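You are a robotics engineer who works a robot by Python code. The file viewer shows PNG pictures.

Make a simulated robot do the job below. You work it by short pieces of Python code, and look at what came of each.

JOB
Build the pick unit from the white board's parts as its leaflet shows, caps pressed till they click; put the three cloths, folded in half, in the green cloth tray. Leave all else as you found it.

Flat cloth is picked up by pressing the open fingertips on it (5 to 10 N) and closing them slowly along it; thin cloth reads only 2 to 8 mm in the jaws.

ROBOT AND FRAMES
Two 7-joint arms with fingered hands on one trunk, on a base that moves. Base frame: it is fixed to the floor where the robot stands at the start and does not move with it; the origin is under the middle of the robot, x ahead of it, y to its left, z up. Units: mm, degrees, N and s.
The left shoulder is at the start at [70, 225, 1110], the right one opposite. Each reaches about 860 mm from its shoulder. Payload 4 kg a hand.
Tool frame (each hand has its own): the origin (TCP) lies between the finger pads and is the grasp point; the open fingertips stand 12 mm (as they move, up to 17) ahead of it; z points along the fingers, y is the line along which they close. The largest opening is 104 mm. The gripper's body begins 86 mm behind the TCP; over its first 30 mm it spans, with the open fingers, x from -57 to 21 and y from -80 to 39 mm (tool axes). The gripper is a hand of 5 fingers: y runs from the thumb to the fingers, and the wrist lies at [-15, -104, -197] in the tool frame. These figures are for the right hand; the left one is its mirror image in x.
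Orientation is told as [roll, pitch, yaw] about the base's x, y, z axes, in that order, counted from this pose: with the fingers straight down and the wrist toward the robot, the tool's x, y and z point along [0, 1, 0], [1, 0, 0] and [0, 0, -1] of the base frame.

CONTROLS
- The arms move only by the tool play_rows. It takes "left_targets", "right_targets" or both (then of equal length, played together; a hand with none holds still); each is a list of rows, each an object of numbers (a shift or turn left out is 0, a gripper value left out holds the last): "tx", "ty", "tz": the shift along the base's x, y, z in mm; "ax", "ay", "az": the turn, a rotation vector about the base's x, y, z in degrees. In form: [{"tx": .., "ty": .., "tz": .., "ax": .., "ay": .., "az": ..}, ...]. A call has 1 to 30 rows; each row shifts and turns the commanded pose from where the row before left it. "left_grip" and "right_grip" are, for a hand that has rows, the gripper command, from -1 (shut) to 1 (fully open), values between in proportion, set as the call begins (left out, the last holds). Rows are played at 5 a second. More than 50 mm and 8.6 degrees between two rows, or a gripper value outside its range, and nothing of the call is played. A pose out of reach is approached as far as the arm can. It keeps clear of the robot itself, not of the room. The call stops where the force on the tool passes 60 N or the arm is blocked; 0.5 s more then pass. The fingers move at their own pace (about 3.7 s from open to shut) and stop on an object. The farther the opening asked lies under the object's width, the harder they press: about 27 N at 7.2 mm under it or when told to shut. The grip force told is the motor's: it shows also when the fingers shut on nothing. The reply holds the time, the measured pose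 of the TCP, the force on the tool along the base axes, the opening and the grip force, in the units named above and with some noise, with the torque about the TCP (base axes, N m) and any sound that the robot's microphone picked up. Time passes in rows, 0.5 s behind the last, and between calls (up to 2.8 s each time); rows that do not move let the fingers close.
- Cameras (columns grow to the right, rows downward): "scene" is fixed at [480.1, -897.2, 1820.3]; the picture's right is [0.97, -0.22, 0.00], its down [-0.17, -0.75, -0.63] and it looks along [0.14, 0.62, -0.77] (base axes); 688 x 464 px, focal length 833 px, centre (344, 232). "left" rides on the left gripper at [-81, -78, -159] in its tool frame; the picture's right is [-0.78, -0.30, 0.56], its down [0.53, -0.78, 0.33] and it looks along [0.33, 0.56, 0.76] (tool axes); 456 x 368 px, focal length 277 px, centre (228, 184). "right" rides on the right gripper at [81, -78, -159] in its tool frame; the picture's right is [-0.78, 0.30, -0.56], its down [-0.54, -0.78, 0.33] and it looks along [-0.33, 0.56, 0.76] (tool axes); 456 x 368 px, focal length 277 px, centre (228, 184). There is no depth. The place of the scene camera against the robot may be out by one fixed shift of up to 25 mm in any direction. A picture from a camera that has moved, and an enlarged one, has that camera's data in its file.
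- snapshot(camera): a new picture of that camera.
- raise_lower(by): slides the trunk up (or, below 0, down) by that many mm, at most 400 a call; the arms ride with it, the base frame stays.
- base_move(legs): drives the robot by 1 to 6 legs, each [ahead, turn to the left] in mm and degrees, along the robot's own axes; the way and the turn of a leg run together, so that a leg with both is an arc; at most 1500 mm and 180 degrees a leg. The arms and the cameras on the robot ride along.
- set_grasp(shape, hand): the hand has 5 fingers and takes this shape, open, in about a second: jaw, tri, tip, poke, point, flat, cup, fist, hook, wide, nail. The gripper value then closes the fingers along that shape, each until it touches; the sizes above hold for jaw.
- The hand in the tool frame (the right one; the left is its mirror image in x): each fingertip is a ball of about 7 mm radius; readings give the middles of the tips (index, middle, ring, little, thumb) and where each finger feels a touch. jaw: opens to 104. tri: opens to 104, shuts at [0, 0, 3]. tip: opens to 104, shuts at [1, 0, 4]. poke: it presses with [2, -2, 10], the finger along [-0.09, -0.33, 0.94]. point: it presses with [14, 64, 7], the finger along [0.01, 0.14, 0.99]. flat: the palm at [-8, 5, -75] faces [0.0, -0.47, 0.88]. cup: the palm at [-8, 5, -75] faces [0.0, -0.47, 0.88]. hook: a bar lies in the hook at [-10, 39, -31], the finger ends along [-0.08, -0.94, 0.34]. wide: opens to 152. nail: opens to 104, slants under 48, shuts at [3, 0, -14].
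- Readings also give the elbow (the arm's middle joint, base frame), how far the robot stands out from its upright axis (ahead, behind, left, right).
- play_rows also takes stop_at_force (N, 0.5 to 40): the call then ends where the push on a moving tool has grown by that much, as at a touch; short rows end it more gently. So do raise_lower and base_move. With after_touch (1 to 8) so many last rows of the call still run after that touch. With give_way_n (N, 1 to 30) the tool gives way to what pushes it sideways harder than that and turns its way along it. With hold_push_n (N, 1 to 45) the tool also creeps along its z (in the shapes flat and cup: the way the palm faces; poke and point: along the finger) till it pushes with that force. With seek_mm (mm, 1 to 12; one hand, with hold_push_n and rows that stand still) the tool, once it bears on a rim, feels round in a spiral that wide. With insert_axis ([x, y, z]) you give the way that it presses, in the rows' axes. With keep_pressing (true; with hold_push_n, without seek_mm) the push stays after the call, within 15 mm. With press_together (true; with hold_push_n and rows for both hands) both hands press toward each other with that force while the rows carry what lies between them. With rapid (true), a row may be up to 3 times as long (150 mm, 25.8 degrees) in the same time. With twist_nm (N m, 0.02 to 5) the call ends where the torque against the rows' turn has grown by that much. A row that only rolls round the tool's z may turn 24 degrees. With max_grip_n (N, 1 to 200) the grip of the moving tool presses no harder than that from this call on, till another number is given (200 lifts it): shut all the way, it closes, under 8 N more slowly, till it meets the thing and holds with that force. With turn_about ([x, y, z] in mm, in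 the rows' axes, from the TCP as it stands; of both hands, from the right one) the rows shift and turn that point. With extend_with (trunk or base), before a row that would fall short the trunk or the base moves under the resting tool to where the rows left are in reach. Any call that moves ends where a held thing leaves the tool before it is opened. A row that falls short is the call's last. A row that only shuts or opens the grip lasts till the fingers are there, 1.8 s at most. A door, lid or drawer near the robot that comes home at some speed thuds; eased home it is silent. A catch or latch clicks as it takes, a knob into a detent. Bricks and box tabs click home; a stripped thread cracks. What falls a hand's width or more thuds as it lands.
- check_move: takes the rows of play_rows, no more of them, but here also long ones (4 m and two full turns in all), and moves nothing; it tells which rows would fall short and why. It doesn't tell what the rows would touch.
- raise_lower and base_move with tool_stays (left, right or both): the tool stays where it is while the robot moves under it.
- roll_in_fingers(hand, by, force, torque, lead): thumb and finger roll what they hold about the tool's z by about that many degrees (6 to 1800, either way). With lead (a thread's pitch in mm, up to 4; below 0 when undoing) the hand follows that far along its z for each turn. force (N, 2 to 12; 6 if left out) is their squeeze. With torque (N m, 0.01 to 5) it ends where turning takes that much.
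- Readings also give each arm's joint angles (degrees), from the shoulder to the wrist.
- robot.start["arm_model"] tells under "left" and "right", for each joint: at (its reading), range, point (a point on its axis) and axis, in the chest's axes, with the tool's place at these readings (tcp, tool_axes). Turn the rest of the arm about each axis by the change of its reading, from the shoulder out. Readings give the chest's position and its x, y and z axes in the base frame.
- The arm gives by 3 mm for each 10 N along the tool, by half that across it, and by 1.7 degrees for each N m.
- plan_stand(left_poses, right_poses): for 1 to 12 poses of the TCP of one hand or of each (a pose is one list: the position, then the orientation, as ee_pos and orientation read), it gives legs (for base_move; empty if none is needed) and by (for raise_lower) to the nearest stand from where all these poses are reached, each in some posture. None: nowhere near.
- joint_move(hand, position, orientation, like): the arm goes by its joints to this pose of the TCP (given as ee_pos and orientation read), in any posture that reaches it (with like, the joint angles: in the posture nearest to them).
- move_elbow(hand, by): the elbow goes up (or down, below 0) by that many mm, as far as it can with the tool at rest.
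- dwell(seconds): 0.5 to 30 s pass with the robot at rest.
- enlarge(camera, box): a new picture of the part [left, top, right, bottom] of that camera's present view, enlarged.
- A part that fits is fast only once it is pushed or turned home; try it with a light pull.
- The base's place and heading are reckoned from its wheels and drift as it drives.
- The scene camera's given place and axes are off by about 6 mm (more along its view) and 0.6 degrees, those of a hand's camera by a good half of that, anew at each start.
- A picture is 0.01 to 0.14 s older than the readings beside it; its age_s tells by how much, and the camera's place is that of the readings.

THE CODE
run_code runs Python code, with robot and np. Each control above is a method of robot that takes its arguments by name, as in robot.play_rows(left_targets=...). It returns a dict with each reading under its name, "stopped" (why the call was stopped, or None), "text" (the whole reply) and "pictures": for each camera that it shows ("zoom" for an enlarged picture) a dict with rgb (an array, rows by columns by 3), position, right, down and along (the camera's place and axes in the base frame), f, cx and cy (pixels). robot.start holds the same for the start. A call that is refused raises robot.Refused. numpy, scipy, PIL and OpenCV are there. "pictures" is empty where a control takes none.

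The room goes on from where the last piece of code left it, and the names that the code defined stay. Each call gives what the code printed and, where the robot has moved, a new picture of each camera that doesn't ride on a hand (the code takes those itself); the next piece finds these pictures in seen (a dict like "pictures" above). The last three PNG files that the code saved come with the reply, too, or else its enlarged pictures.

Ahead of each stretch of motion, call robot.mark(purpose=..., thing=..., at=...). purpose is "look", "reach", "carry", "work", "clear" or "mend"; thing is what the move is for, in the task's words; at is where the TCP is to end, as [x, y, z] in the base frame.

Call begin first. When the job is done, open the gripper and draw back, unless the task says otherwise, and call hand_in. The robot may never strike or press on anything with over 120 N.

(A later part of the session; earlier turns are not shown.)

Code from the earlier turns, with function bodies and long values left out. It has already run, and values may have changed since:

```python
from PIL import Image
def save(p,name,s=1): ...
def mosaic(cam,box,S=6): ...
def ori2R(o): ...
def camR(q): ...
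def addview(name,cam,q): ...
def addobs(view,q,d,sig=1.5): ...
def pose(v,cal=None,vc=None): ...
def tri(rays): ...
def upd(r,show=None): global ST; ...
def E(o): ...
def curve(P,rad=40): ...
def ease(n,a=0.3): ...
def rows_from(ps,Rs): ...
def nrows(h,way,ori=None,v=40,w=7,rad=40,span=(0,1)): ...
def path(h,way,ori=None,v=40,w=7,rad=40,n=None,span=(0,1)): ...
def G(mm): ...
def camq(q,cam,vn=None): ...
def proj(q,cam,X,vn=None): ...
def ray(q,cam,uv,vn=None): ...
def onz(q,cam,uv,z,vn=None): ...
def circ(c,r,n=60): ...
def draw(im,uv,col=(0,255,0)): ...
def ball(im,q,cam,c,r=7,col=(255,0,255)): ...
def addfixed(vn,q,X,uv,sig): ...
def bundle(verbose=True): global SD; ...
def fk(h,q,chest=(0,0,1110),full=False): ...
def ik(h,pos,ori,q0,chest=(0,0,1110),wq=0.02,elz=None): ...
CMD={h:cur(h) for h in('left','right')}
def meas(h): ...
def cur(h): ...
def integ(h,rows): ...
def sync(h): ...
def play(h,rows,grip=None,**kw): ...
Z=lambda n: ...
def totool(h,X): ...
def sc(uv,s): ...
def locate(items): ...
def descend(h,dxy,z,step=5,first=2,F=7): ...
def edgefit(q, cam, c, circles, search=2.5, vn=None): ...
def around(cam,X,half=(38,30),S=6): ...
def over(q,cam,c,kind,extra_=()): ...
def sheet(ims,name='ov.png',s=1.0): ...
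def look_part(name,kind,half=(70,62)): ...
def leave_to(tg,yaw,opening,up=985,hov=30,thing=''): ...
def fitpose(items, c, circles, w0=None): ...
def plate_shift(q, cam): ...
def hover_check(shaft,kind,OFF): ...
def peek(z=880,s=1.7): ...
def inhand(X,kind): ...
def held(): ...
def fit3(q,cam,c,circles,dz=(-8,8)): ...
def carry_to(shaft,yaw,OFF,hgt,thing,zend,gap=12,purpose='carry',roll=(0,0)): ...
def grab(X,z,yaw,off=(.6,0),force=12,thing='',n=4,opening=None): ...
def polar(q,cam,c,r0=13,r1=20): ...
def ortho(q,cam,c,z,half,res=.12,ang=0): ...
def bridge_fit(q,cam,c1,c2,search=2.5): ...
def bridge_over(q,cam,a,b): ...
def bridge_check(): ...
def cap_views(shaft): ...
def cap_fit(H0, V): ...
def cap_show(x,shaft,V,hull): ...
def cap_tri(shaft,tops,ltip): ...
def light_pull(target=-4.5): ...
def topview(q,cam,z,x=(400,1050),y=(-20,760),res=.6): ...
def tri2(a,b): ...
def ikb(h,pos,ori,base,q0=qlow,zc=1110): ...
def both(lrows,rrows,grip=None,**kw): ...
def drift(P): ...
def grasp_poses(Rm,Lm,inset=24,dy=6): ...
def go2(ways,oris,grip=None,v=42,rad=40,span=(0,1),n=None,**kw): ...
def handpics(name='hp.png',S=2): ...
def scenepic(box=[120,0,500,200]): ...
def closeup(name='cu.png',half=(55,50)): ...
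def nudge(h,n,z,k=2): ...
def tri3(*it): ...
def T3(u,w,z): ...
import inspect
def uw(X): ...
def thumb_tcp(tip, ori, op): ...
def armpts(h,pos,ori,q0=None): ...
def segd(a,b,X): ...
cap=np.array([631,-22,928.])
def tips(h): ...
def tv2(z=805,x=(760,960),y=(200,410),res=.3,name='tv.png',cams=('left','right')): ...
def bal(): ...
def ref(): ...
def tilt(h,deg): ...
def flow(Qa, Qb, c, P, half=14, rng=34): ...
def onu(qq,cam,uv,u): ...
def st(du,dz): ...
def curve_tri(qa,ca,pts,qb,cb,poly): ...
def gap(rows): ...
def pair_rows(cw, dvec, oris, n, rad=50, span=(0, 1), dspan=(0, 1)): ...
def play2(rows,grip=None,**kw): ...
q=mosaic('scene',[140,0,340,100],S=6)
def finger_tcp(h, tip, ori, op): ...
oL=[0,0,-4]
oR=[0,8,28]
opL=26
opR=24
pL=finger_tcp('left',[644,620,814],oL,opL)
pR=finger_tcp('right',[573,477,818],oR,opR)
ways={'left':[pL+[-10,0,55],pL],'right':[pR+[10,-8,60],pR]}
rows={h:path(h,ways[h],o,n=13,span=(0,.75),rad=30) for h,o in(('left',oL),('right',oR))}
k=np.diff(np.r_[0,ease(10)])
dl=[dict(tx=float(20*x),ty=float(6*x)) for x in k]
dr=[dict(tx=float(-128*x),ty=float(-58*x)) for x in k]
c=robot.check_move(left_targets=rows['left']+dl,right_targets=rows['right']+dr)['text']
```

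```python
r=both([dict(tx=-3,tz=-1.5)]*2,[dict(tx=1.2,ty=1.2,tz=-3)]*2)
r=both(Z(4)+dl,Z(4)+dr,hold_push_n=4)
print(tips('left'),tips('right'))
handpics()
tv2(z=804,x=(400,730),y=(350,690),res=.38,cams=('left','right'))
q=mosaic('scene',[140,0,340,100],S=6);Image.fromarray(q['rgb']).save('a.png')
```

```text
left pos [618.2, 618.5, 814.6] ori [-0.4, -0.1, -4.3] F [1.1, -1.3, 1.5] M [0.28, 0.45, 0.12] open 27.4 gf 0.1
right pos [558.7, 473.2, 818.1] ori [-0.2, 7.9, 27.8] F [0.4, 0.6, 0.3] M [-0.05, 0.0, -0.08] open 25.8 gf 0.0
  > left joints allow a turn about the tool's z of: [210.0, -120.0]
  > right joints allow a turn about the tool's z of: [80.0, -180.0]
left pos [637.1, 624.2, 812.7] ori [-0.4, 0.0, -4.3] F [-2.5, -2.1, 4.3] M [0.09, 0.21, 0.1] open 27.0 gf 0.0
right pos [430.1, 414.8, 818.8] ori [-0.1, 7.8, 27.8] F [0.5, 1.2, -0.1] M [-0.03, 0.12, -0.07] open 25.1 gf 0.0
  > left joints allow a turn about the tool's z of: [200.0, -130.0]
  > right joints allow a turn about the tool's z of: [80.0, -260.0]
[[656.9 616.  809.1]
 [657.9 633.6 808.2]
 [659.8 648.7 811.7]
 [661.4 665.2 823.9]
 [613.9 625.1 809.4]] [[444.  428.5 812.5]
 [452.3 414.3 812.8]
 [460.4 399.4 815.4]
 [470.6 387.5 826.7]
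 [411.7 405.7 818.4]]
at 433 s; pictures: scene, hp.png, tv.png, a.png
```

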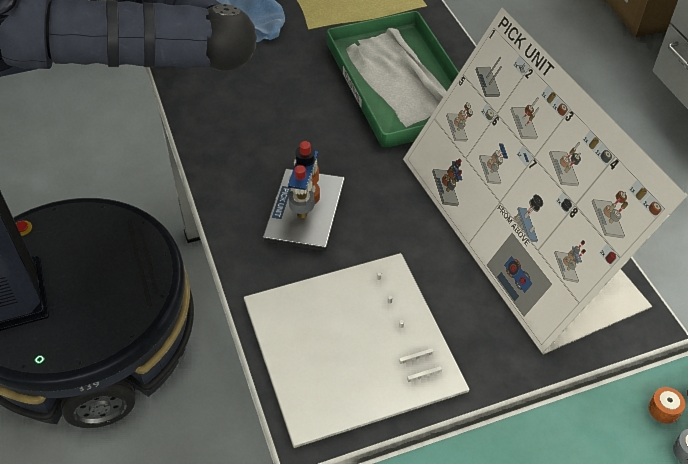

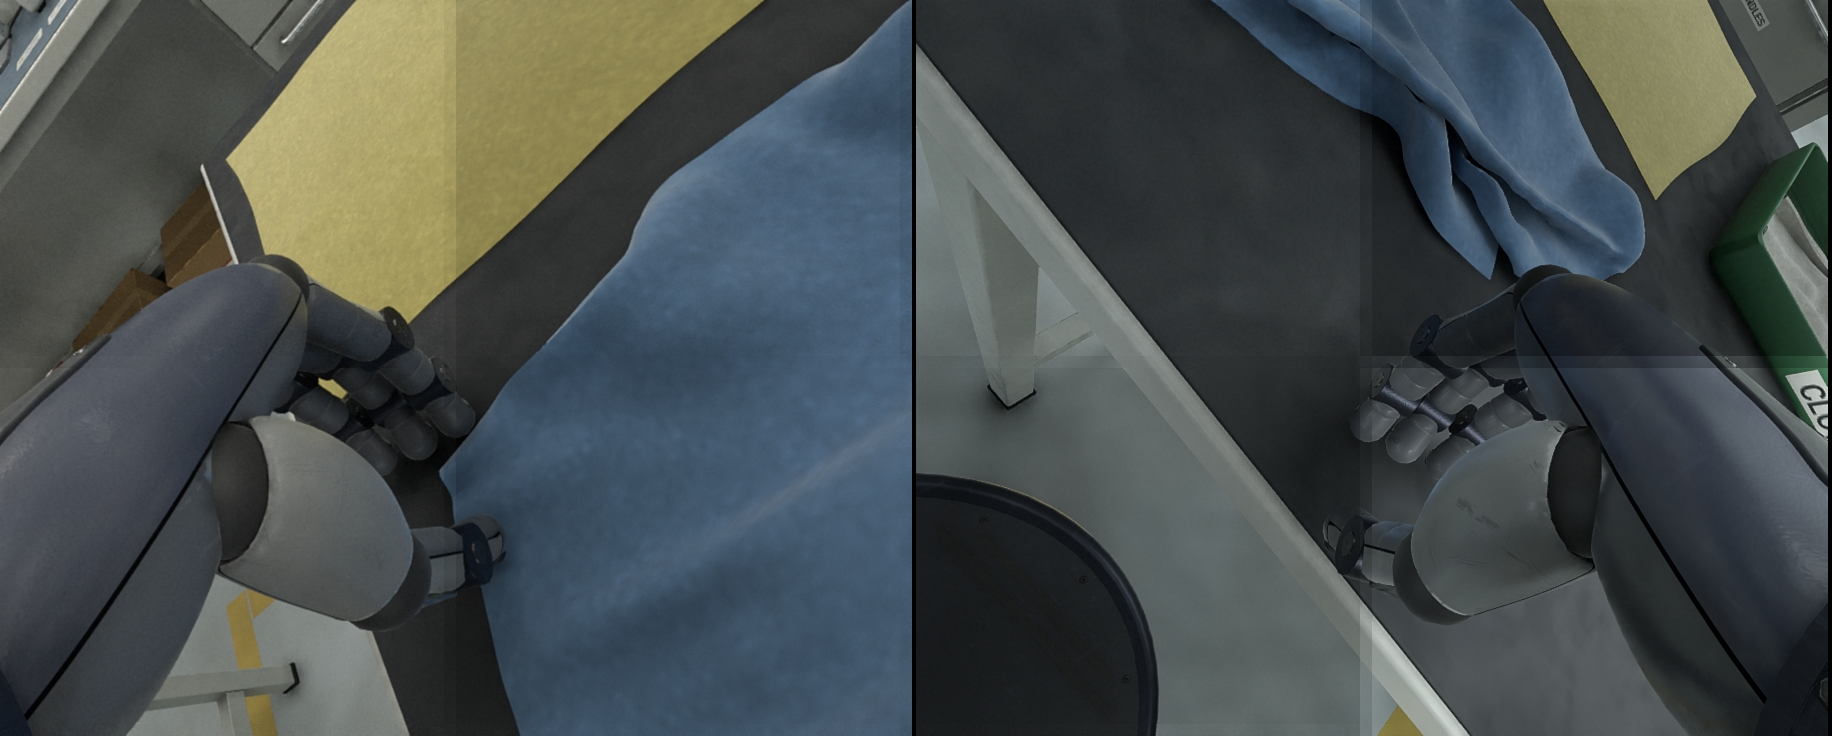

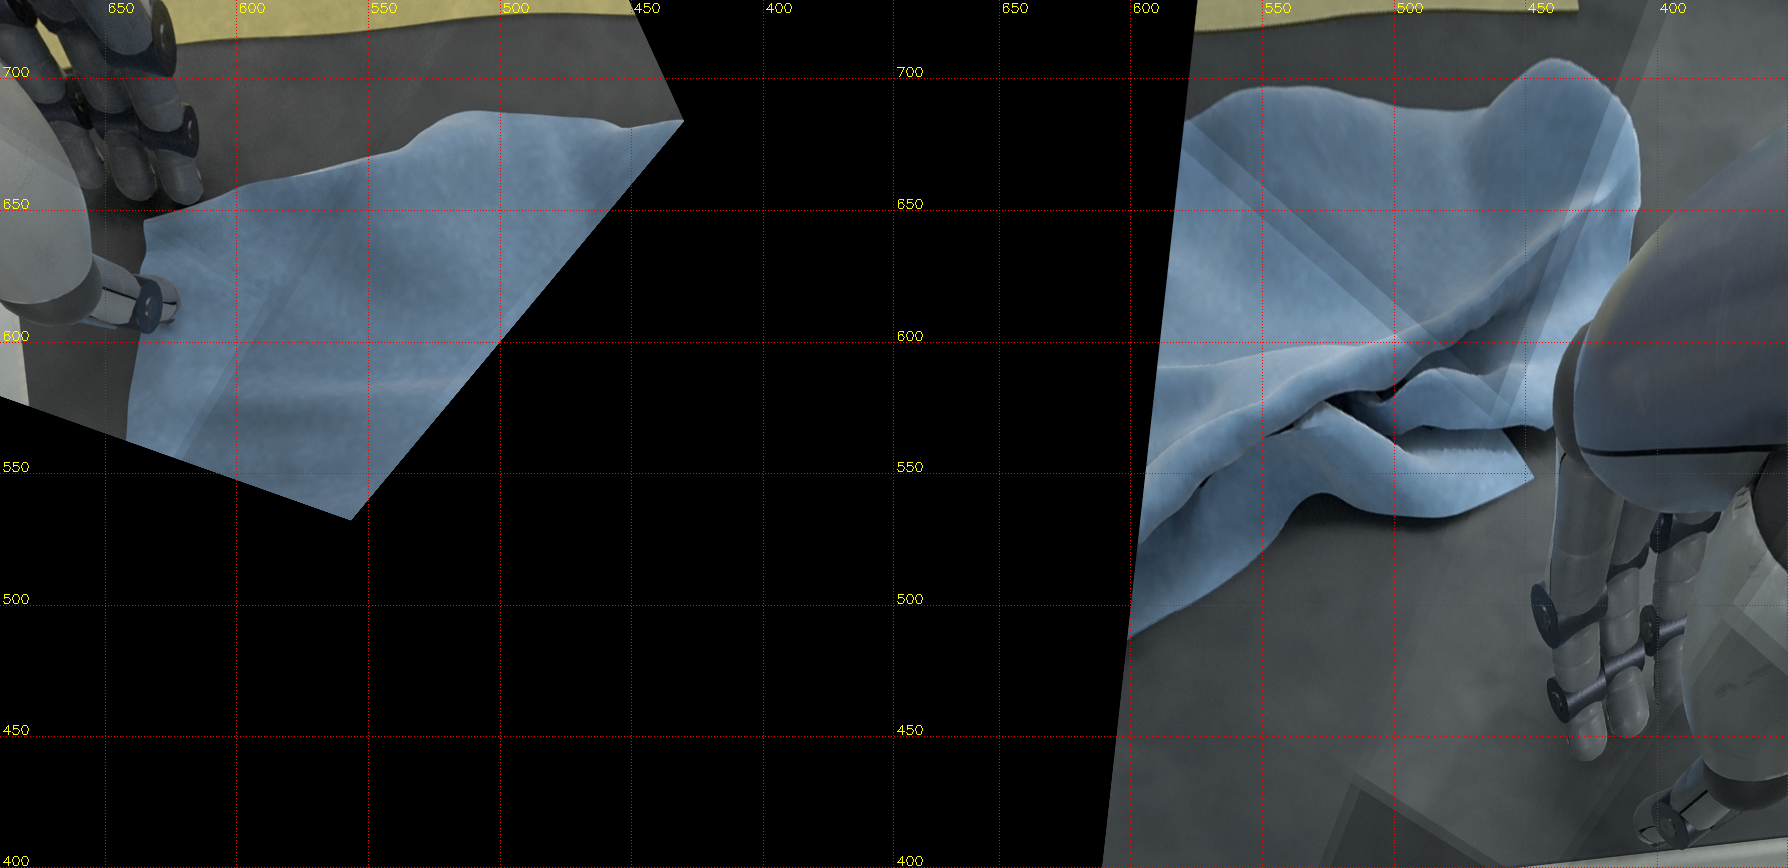

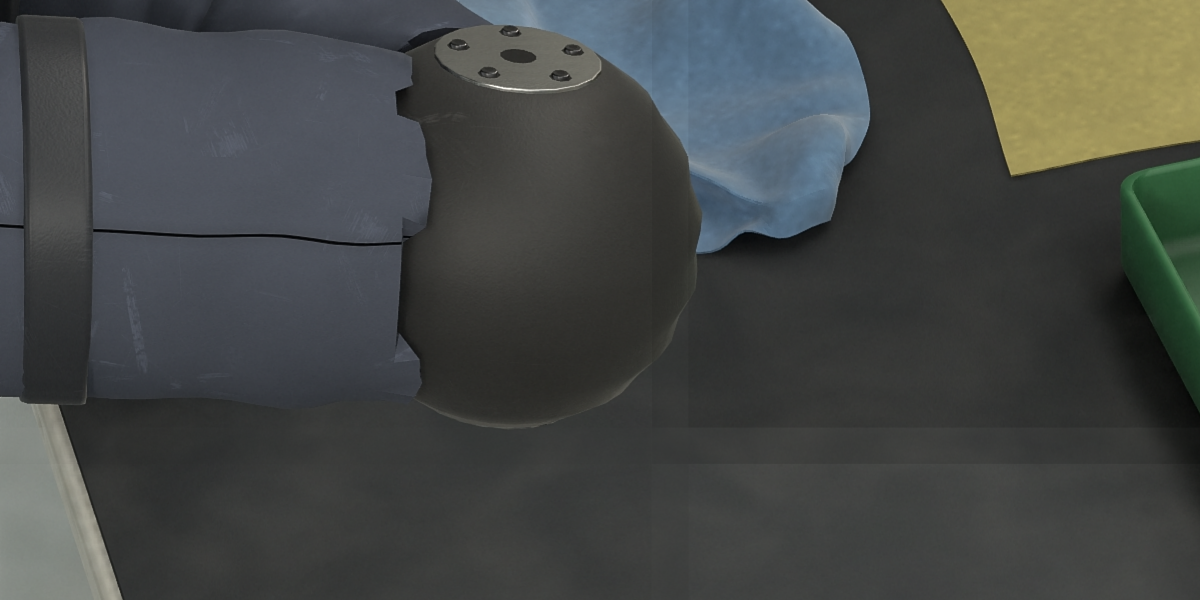

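```python
pL=finger_tcp('left',[634,620,812],oL,opL);pR=finger_tcp('right',[547,464,812],oR,opR)
CMD['left']=(np.array([637,624,811.]),cur('left')[1])
ways={'left':[[634,624,822],pL+[2,0,7],pL],'right':[[450,424,838],pR+[-12,-5,22],pR]}
rows={h:path(h,ways[h],o,n=8,rad=14) for h,o in(('left',oL),('right',oR))}
r=play2(rows)
print(tips('left'),tips('right'))
r=both([dict(tz=-3)]*2+Z(1),[dict(tz=-3)]*2+Z(1))
print(tips('left'),tips('right'))
sheet([around('right',tips('right')[1],(70,60))['rgb'],around('left',tips('left')[1],(70,60))['rgb']],'cu.png')
```

```text
left pos [615.1, 619.9, 815.7] ori [0.1, -0.1, -3.8] F [0.3, 0.0, 0.8] M [0.04, 0.18, -0.04] open 27.0 gf 0.1
right pos [530.0, 458.1, 817.8] ori [-0.2, 8.2, 27.9] F [1.0, 1.4, 0.5] M [-0.27, 0.08, -0.02] open 25.1 gf 0.0
  > left joints allow a turn about the tool's z of: [210.0, -120.0]
  > right joints allow a turn about the tool's z of: [90.0, -220.0]
[[635.  611.9 812.1]
 [635.8 629.6 811.4]
 [637.6 644.6 815. ]
 [639.1 661.  827.3]
 [593.9 622.  812.9]] [[543.9 471.8 811.4]
 [552.1 457.6 811.7]
 [560.3 442.7 814.3]
 [570.6 430.9 825.6]
 [511.6 448.9 817.5]]
left pos [615.6, 620.0, 812.6] ori [0.1, -0.5, -3.8] F [0.5, -0.8, 5.7] M [0.09, 0.08, 0.03] open 27.4 gf 0.1
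right pos [530.2, 458.3, 814.7] ori [-0.1, 7.7, 28.0] F [1.0, 2.7, 5.4] M [-0.15, -0.06, -0.09] open 25.1 gf 0.1
  > left joints allow a turn about the tool's z of: [210.0, -120.0]
  > right joints allow a turn about the tool's z of: [90.0, -220.0]
[[635.5 612.  809.2]
 [636.3 629.7 808.4]
 [638.1 644.7 812. ]
 [639.5 661.1 824.4]
 [594.4 622.1 809.6]] [[544.1 472.  808.4]
 [551.5 457.1 807.8]
 [560.6 443.  811.3]
 [570.8 431.1 822.7]
 [511.8 449.1 814.2]]
at 436 s; pictures: scene, cu.png
```

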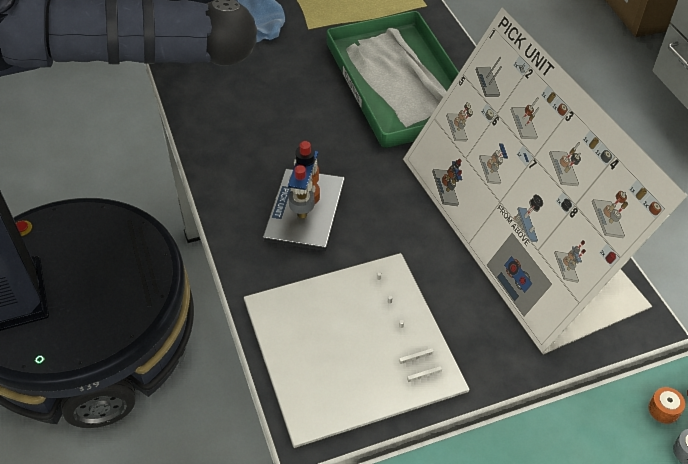

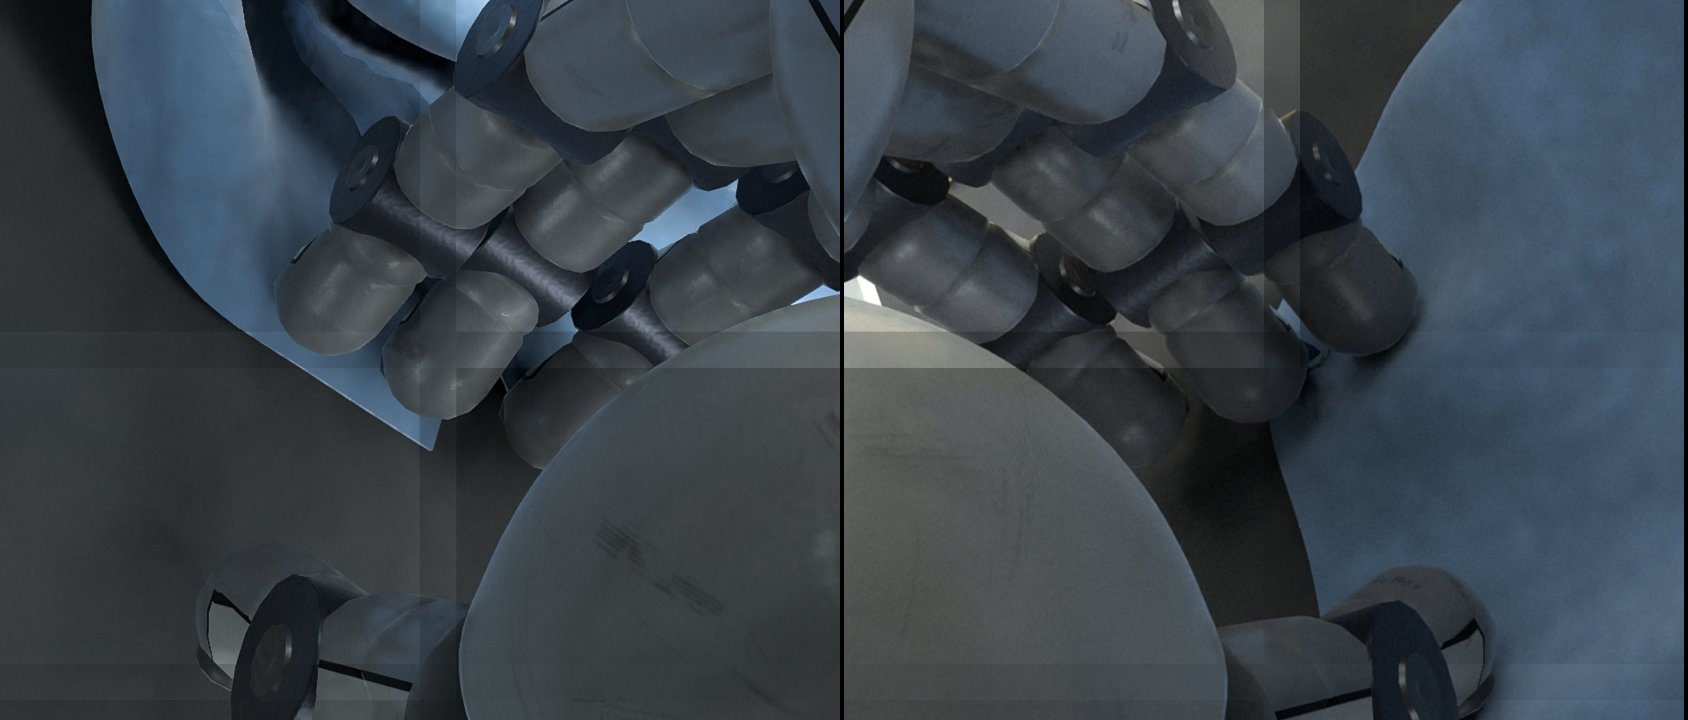

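```python
k=np.diff(np.r_[0,ease(10)])
dl=[dict(tx=float(30*x),ty=float(8*x)) for x in k];dr=[dict(tx=float(-98*x),ty=float(-46*x)) for x in k]
dr[0]['tz']=-1.2;dl[0]['tz']=-.6
r=play2({'left':dl,'right':dr})
print(tips('left'),tips('right'))
handpics()
tv2(z=804,x=(400,730),y=(350,690),res=.38,cams=('left','right'))
q=mosaic('scene',[140,0,340,100],S=6);Image.fromarray(q['rgb']).save('a.png')
```

```text
left pos [643.8, 627.3, 812.5] ori [0.0, -0.4, -3.9] F [-2.9, -2.5, 7.4] M [0.2, 0.05, -0.09] open 27.4 gf 0.0
right pos [435.1, 412.9, 815.4] ori [0.0, 7.2, 27.7] F [5.7, 2.8, 8.6] M [0.08, 0.18, -0.15] open 26.2 gf 0.1
  > right_touch: [[9.5, 23.4, 12.3], -, -, -, -]
  > left joints allow a turn about the tool's z of: [200.0, -130.0]
  > right joints allow a turn about the tool's z of: [80.0, -250.0]
[[662.6 620.2 807.8]
 [664.5 636.9 808.2]
 [666.3 651.9 811.8]
 [667.8 668.4 824.1]
 [622.6 629.4 809.6]] [[452.2 429.2 807.1]
 [456.4 411.7 808.7]
 [465.4 397.4 812.1]
 [475.5 385.4 823.5]
 [416.7 403.8 814.8]]
at 439 s; pictures: scene, hp.png, tv.png, a.png
```

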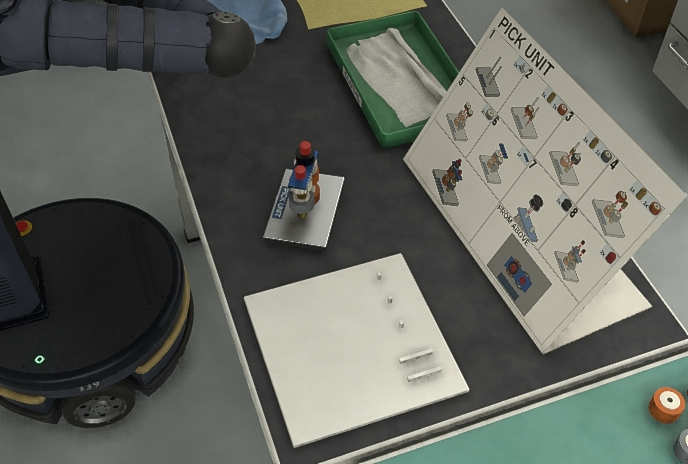

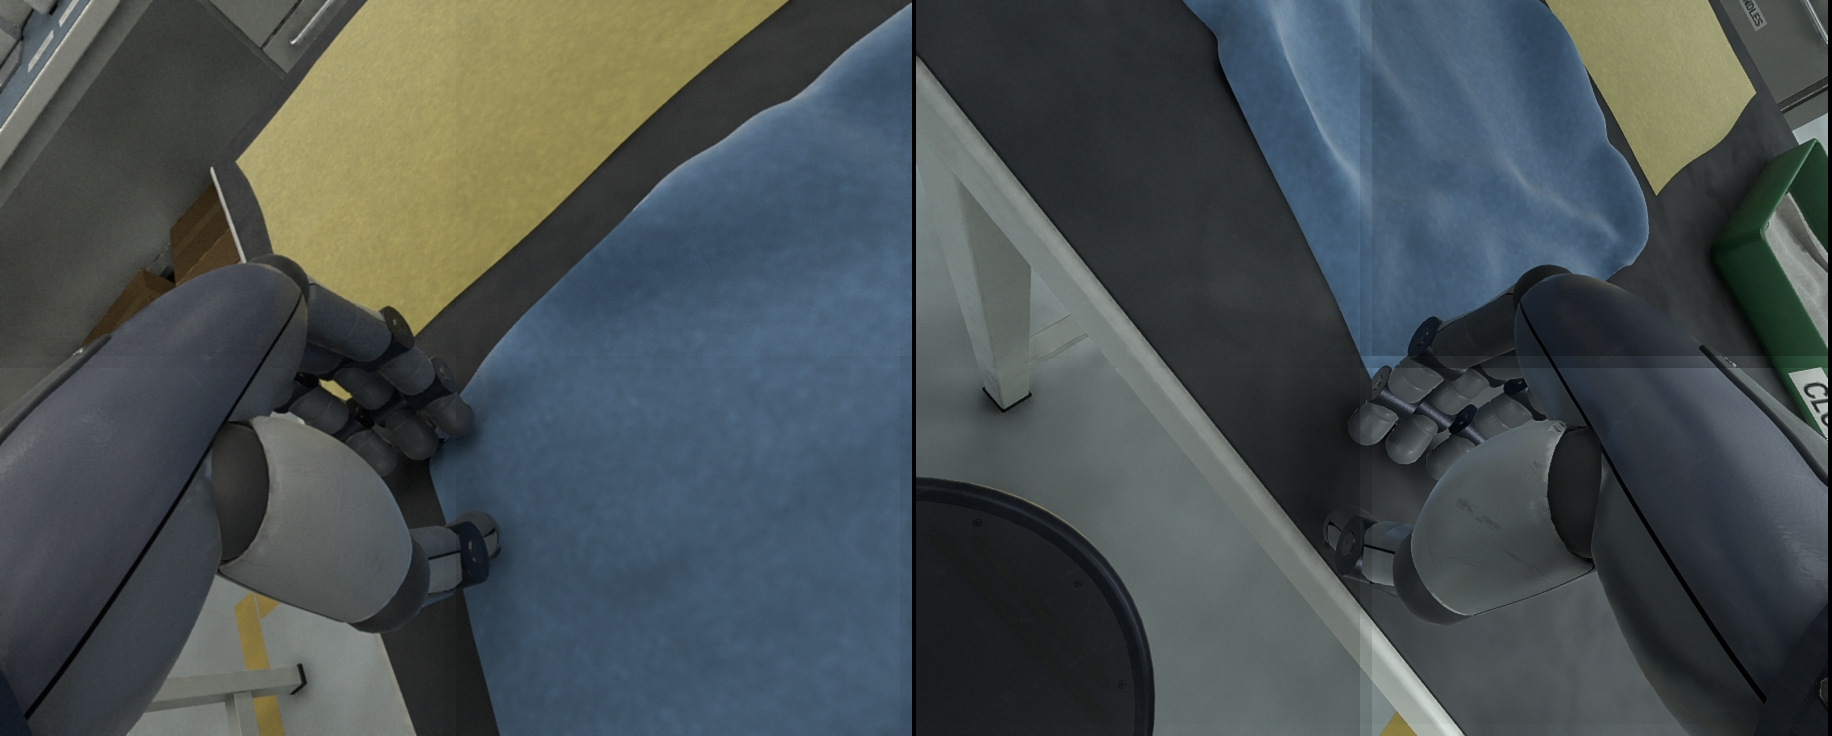

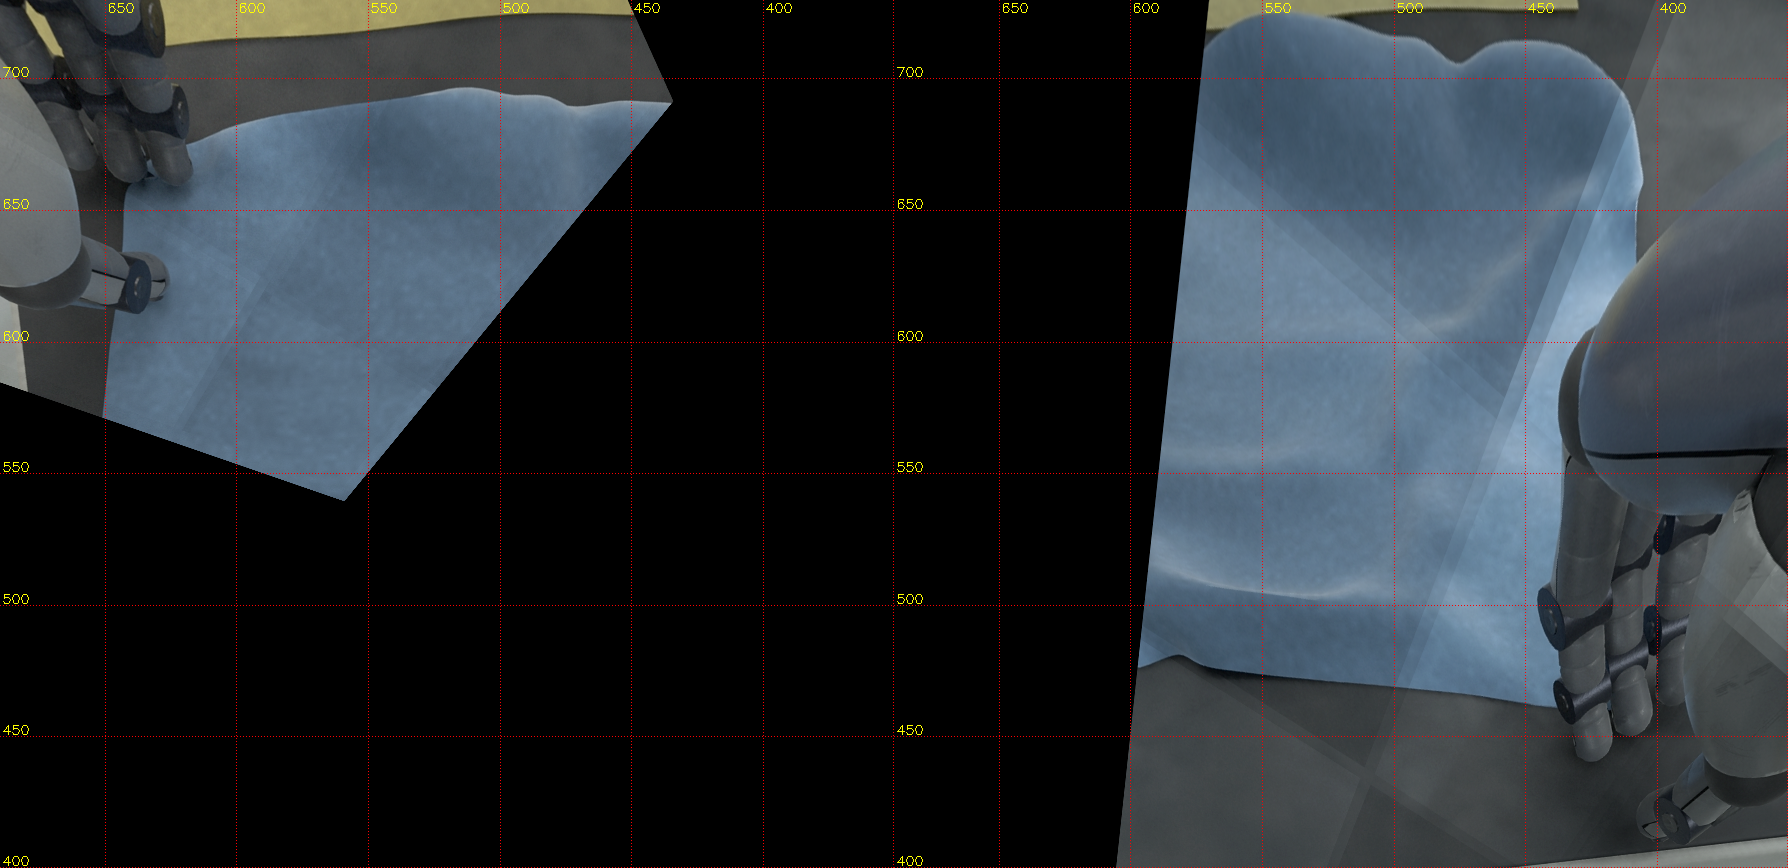

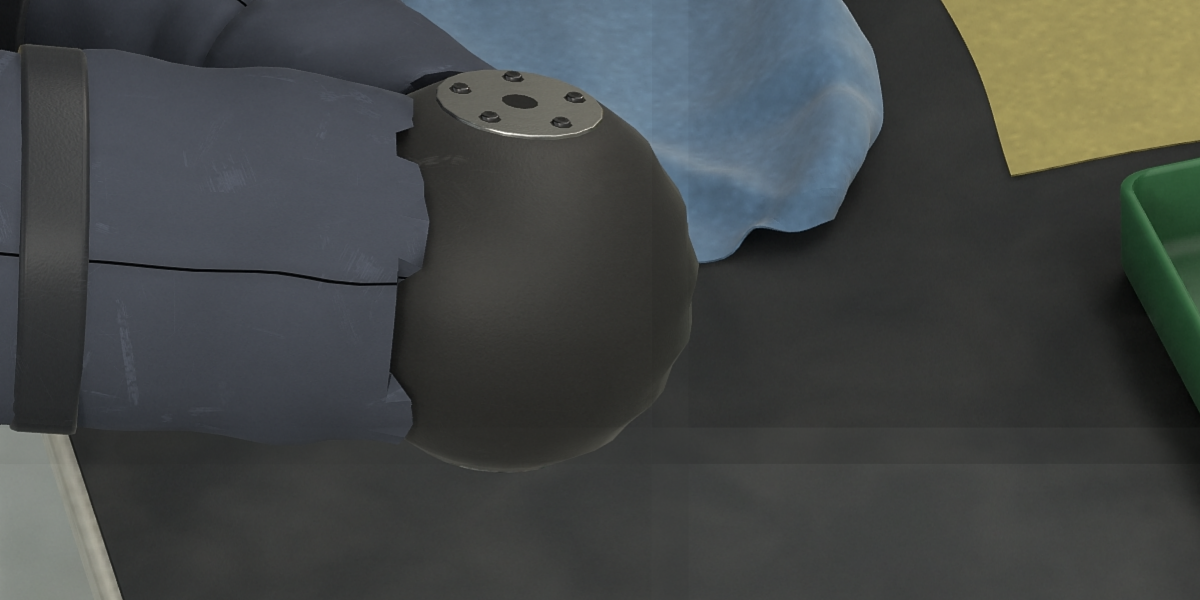

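```python
robot.mark(purpose='reach',thing='blue cloth',at=[575,440,813])
pl,_=cur('left');pr,_=cur('right')
r=go2({'left':[pl+[0,0,50],[570,630,925]],'right':[pr+[0,0,50],[575,420,925]]},{'left':[0,0,-2],'right':[0,0,11]},v=32,rad=30,span=(.25,1))
handpics()
tv2(z=804,x=(400,730),y=(370,700),res=.36,cams=('left','right'))
q=mosaic('scene',[140,0,340,100],S=6);Image.fromarray(q['rgb']).save('a.png')
```

```text
left pos [569.9, 630.4, 924.7] ori [0.3, 0.3, -2.3] F [2.2, -1.3, 0.5] M [0.19, 0.52, 0.12] open 27.0 gf 0.1
right pos [575.4, 419.4, 926.2] ori [0.2, 0.0, 11.1] F [-0.7, 1.5, 1.2] M [-0.19, -0.11, -0.28] open 25.1 gf 0.1
  > left joints allow a turn about the tool's z of: [220.0, -130.0]
  > right joints allow a turn about the tool's z of: [110.0, -240.0]
at 441 s; pictures: scene, hp.png, tv.png, a.png
```

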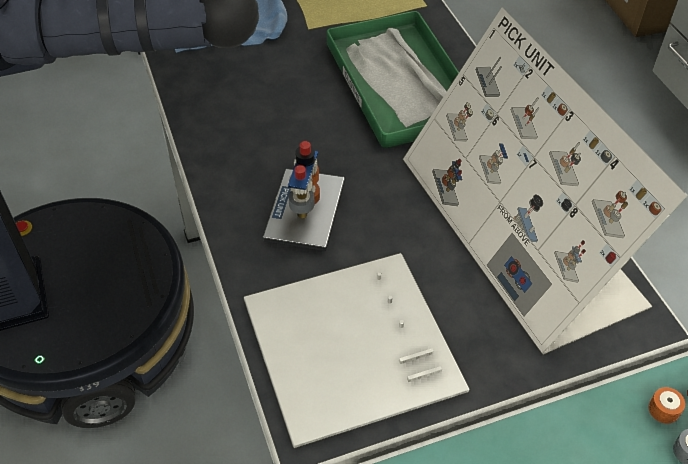

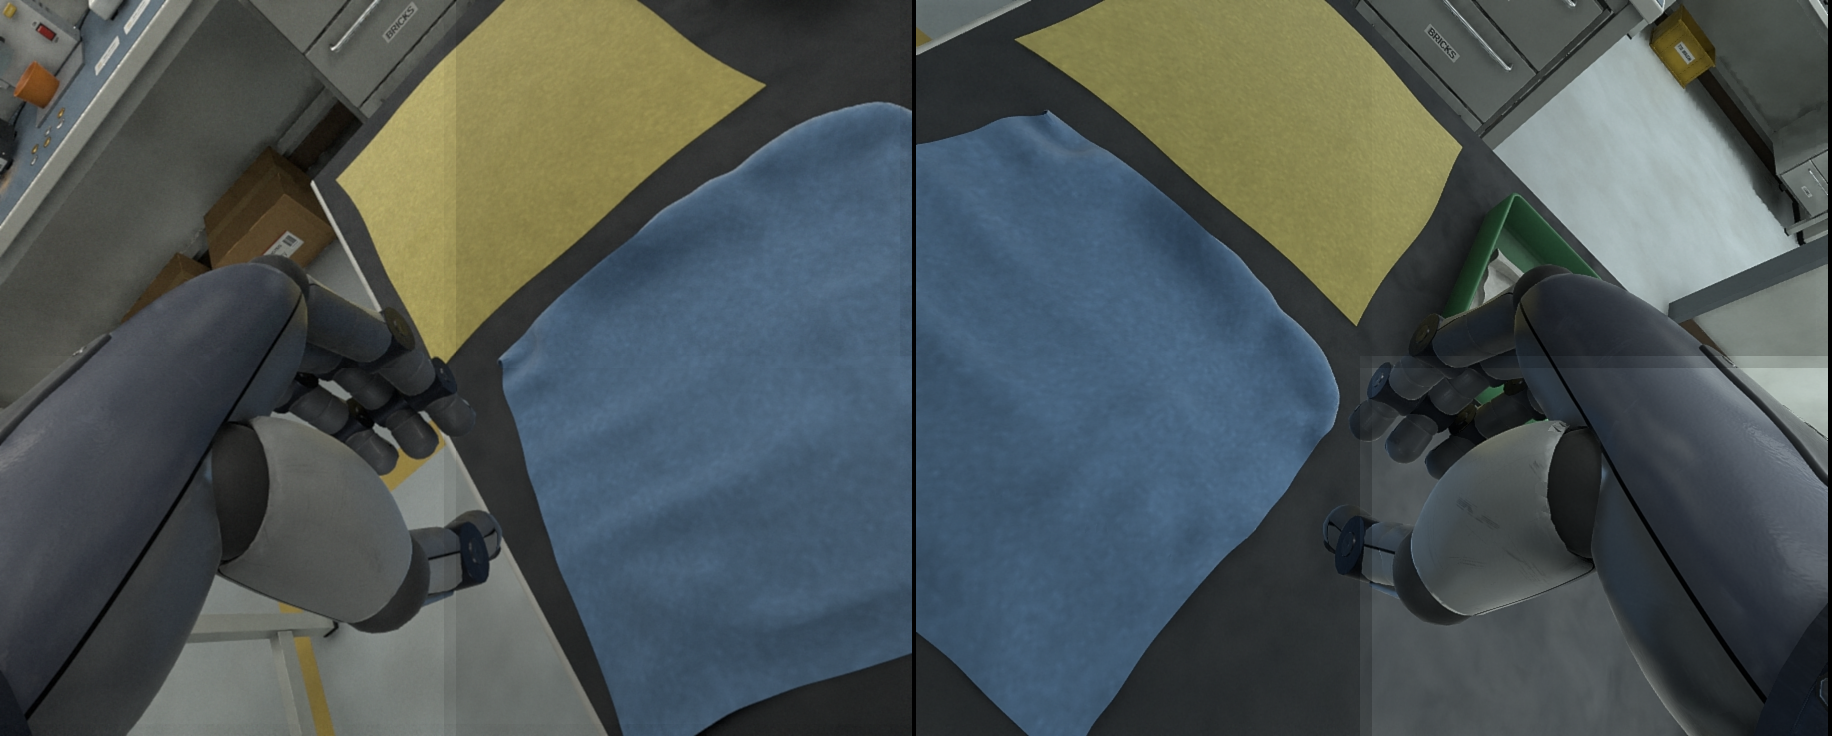

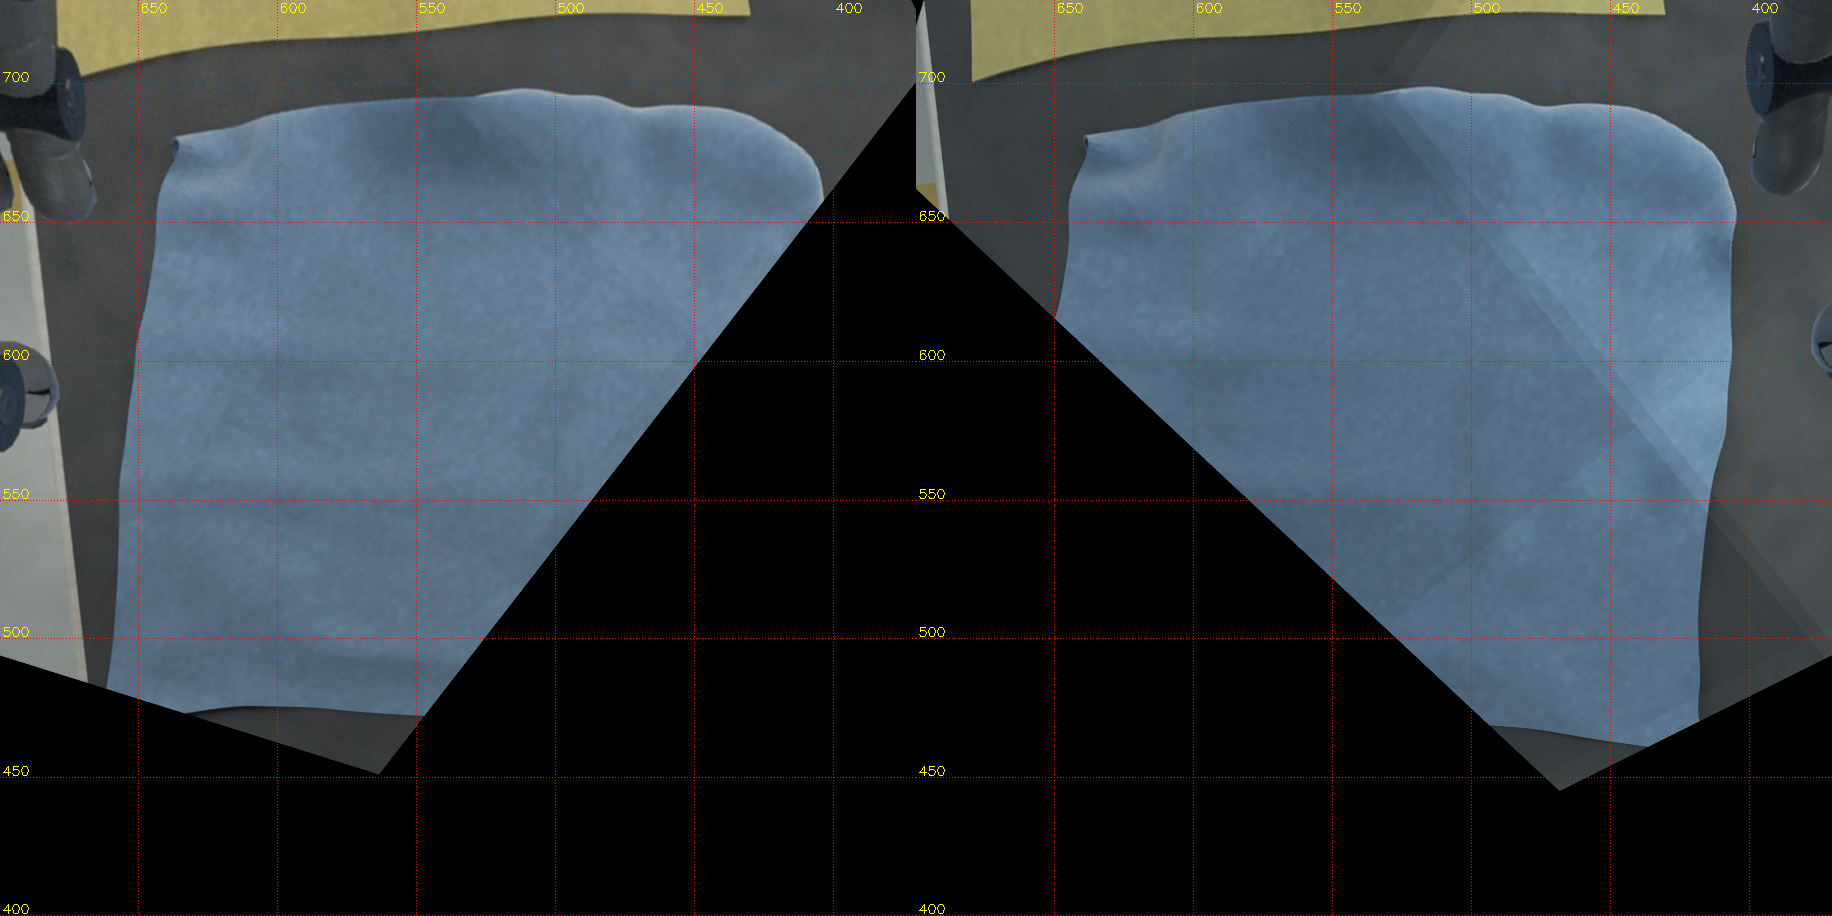

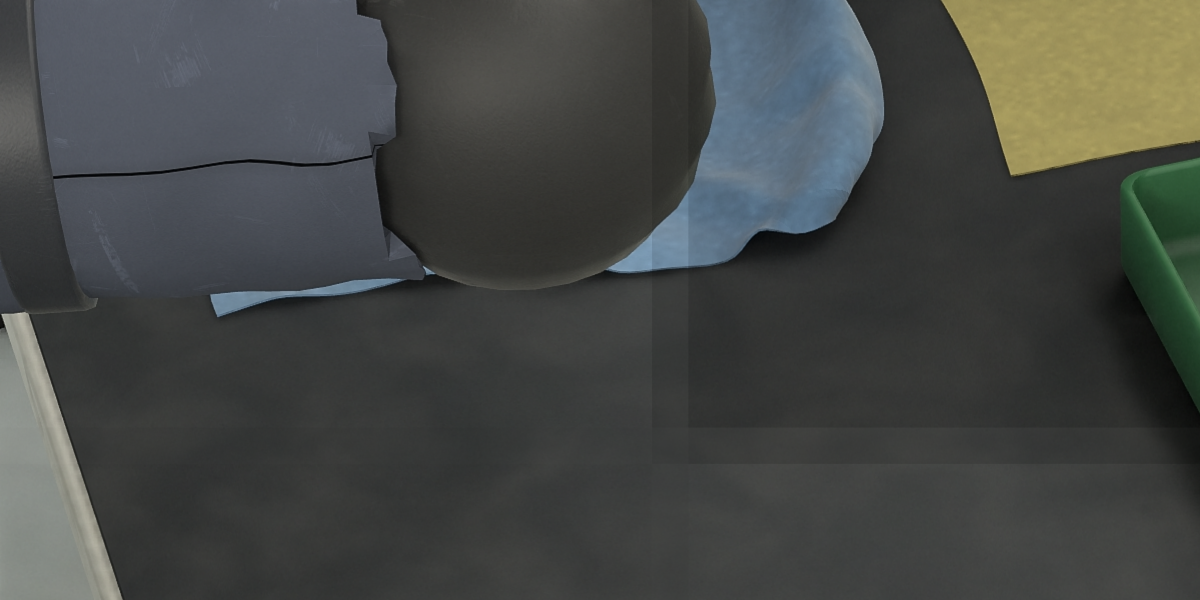

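```python
scenepic([40,0,480,260]); handpics(); tv2(z=803,x=(420,1000),y=(60,740),res=.8,cams=('scene',))
```

```text
at 441 s; pictures: sp.png, hp.png, tv.png
```

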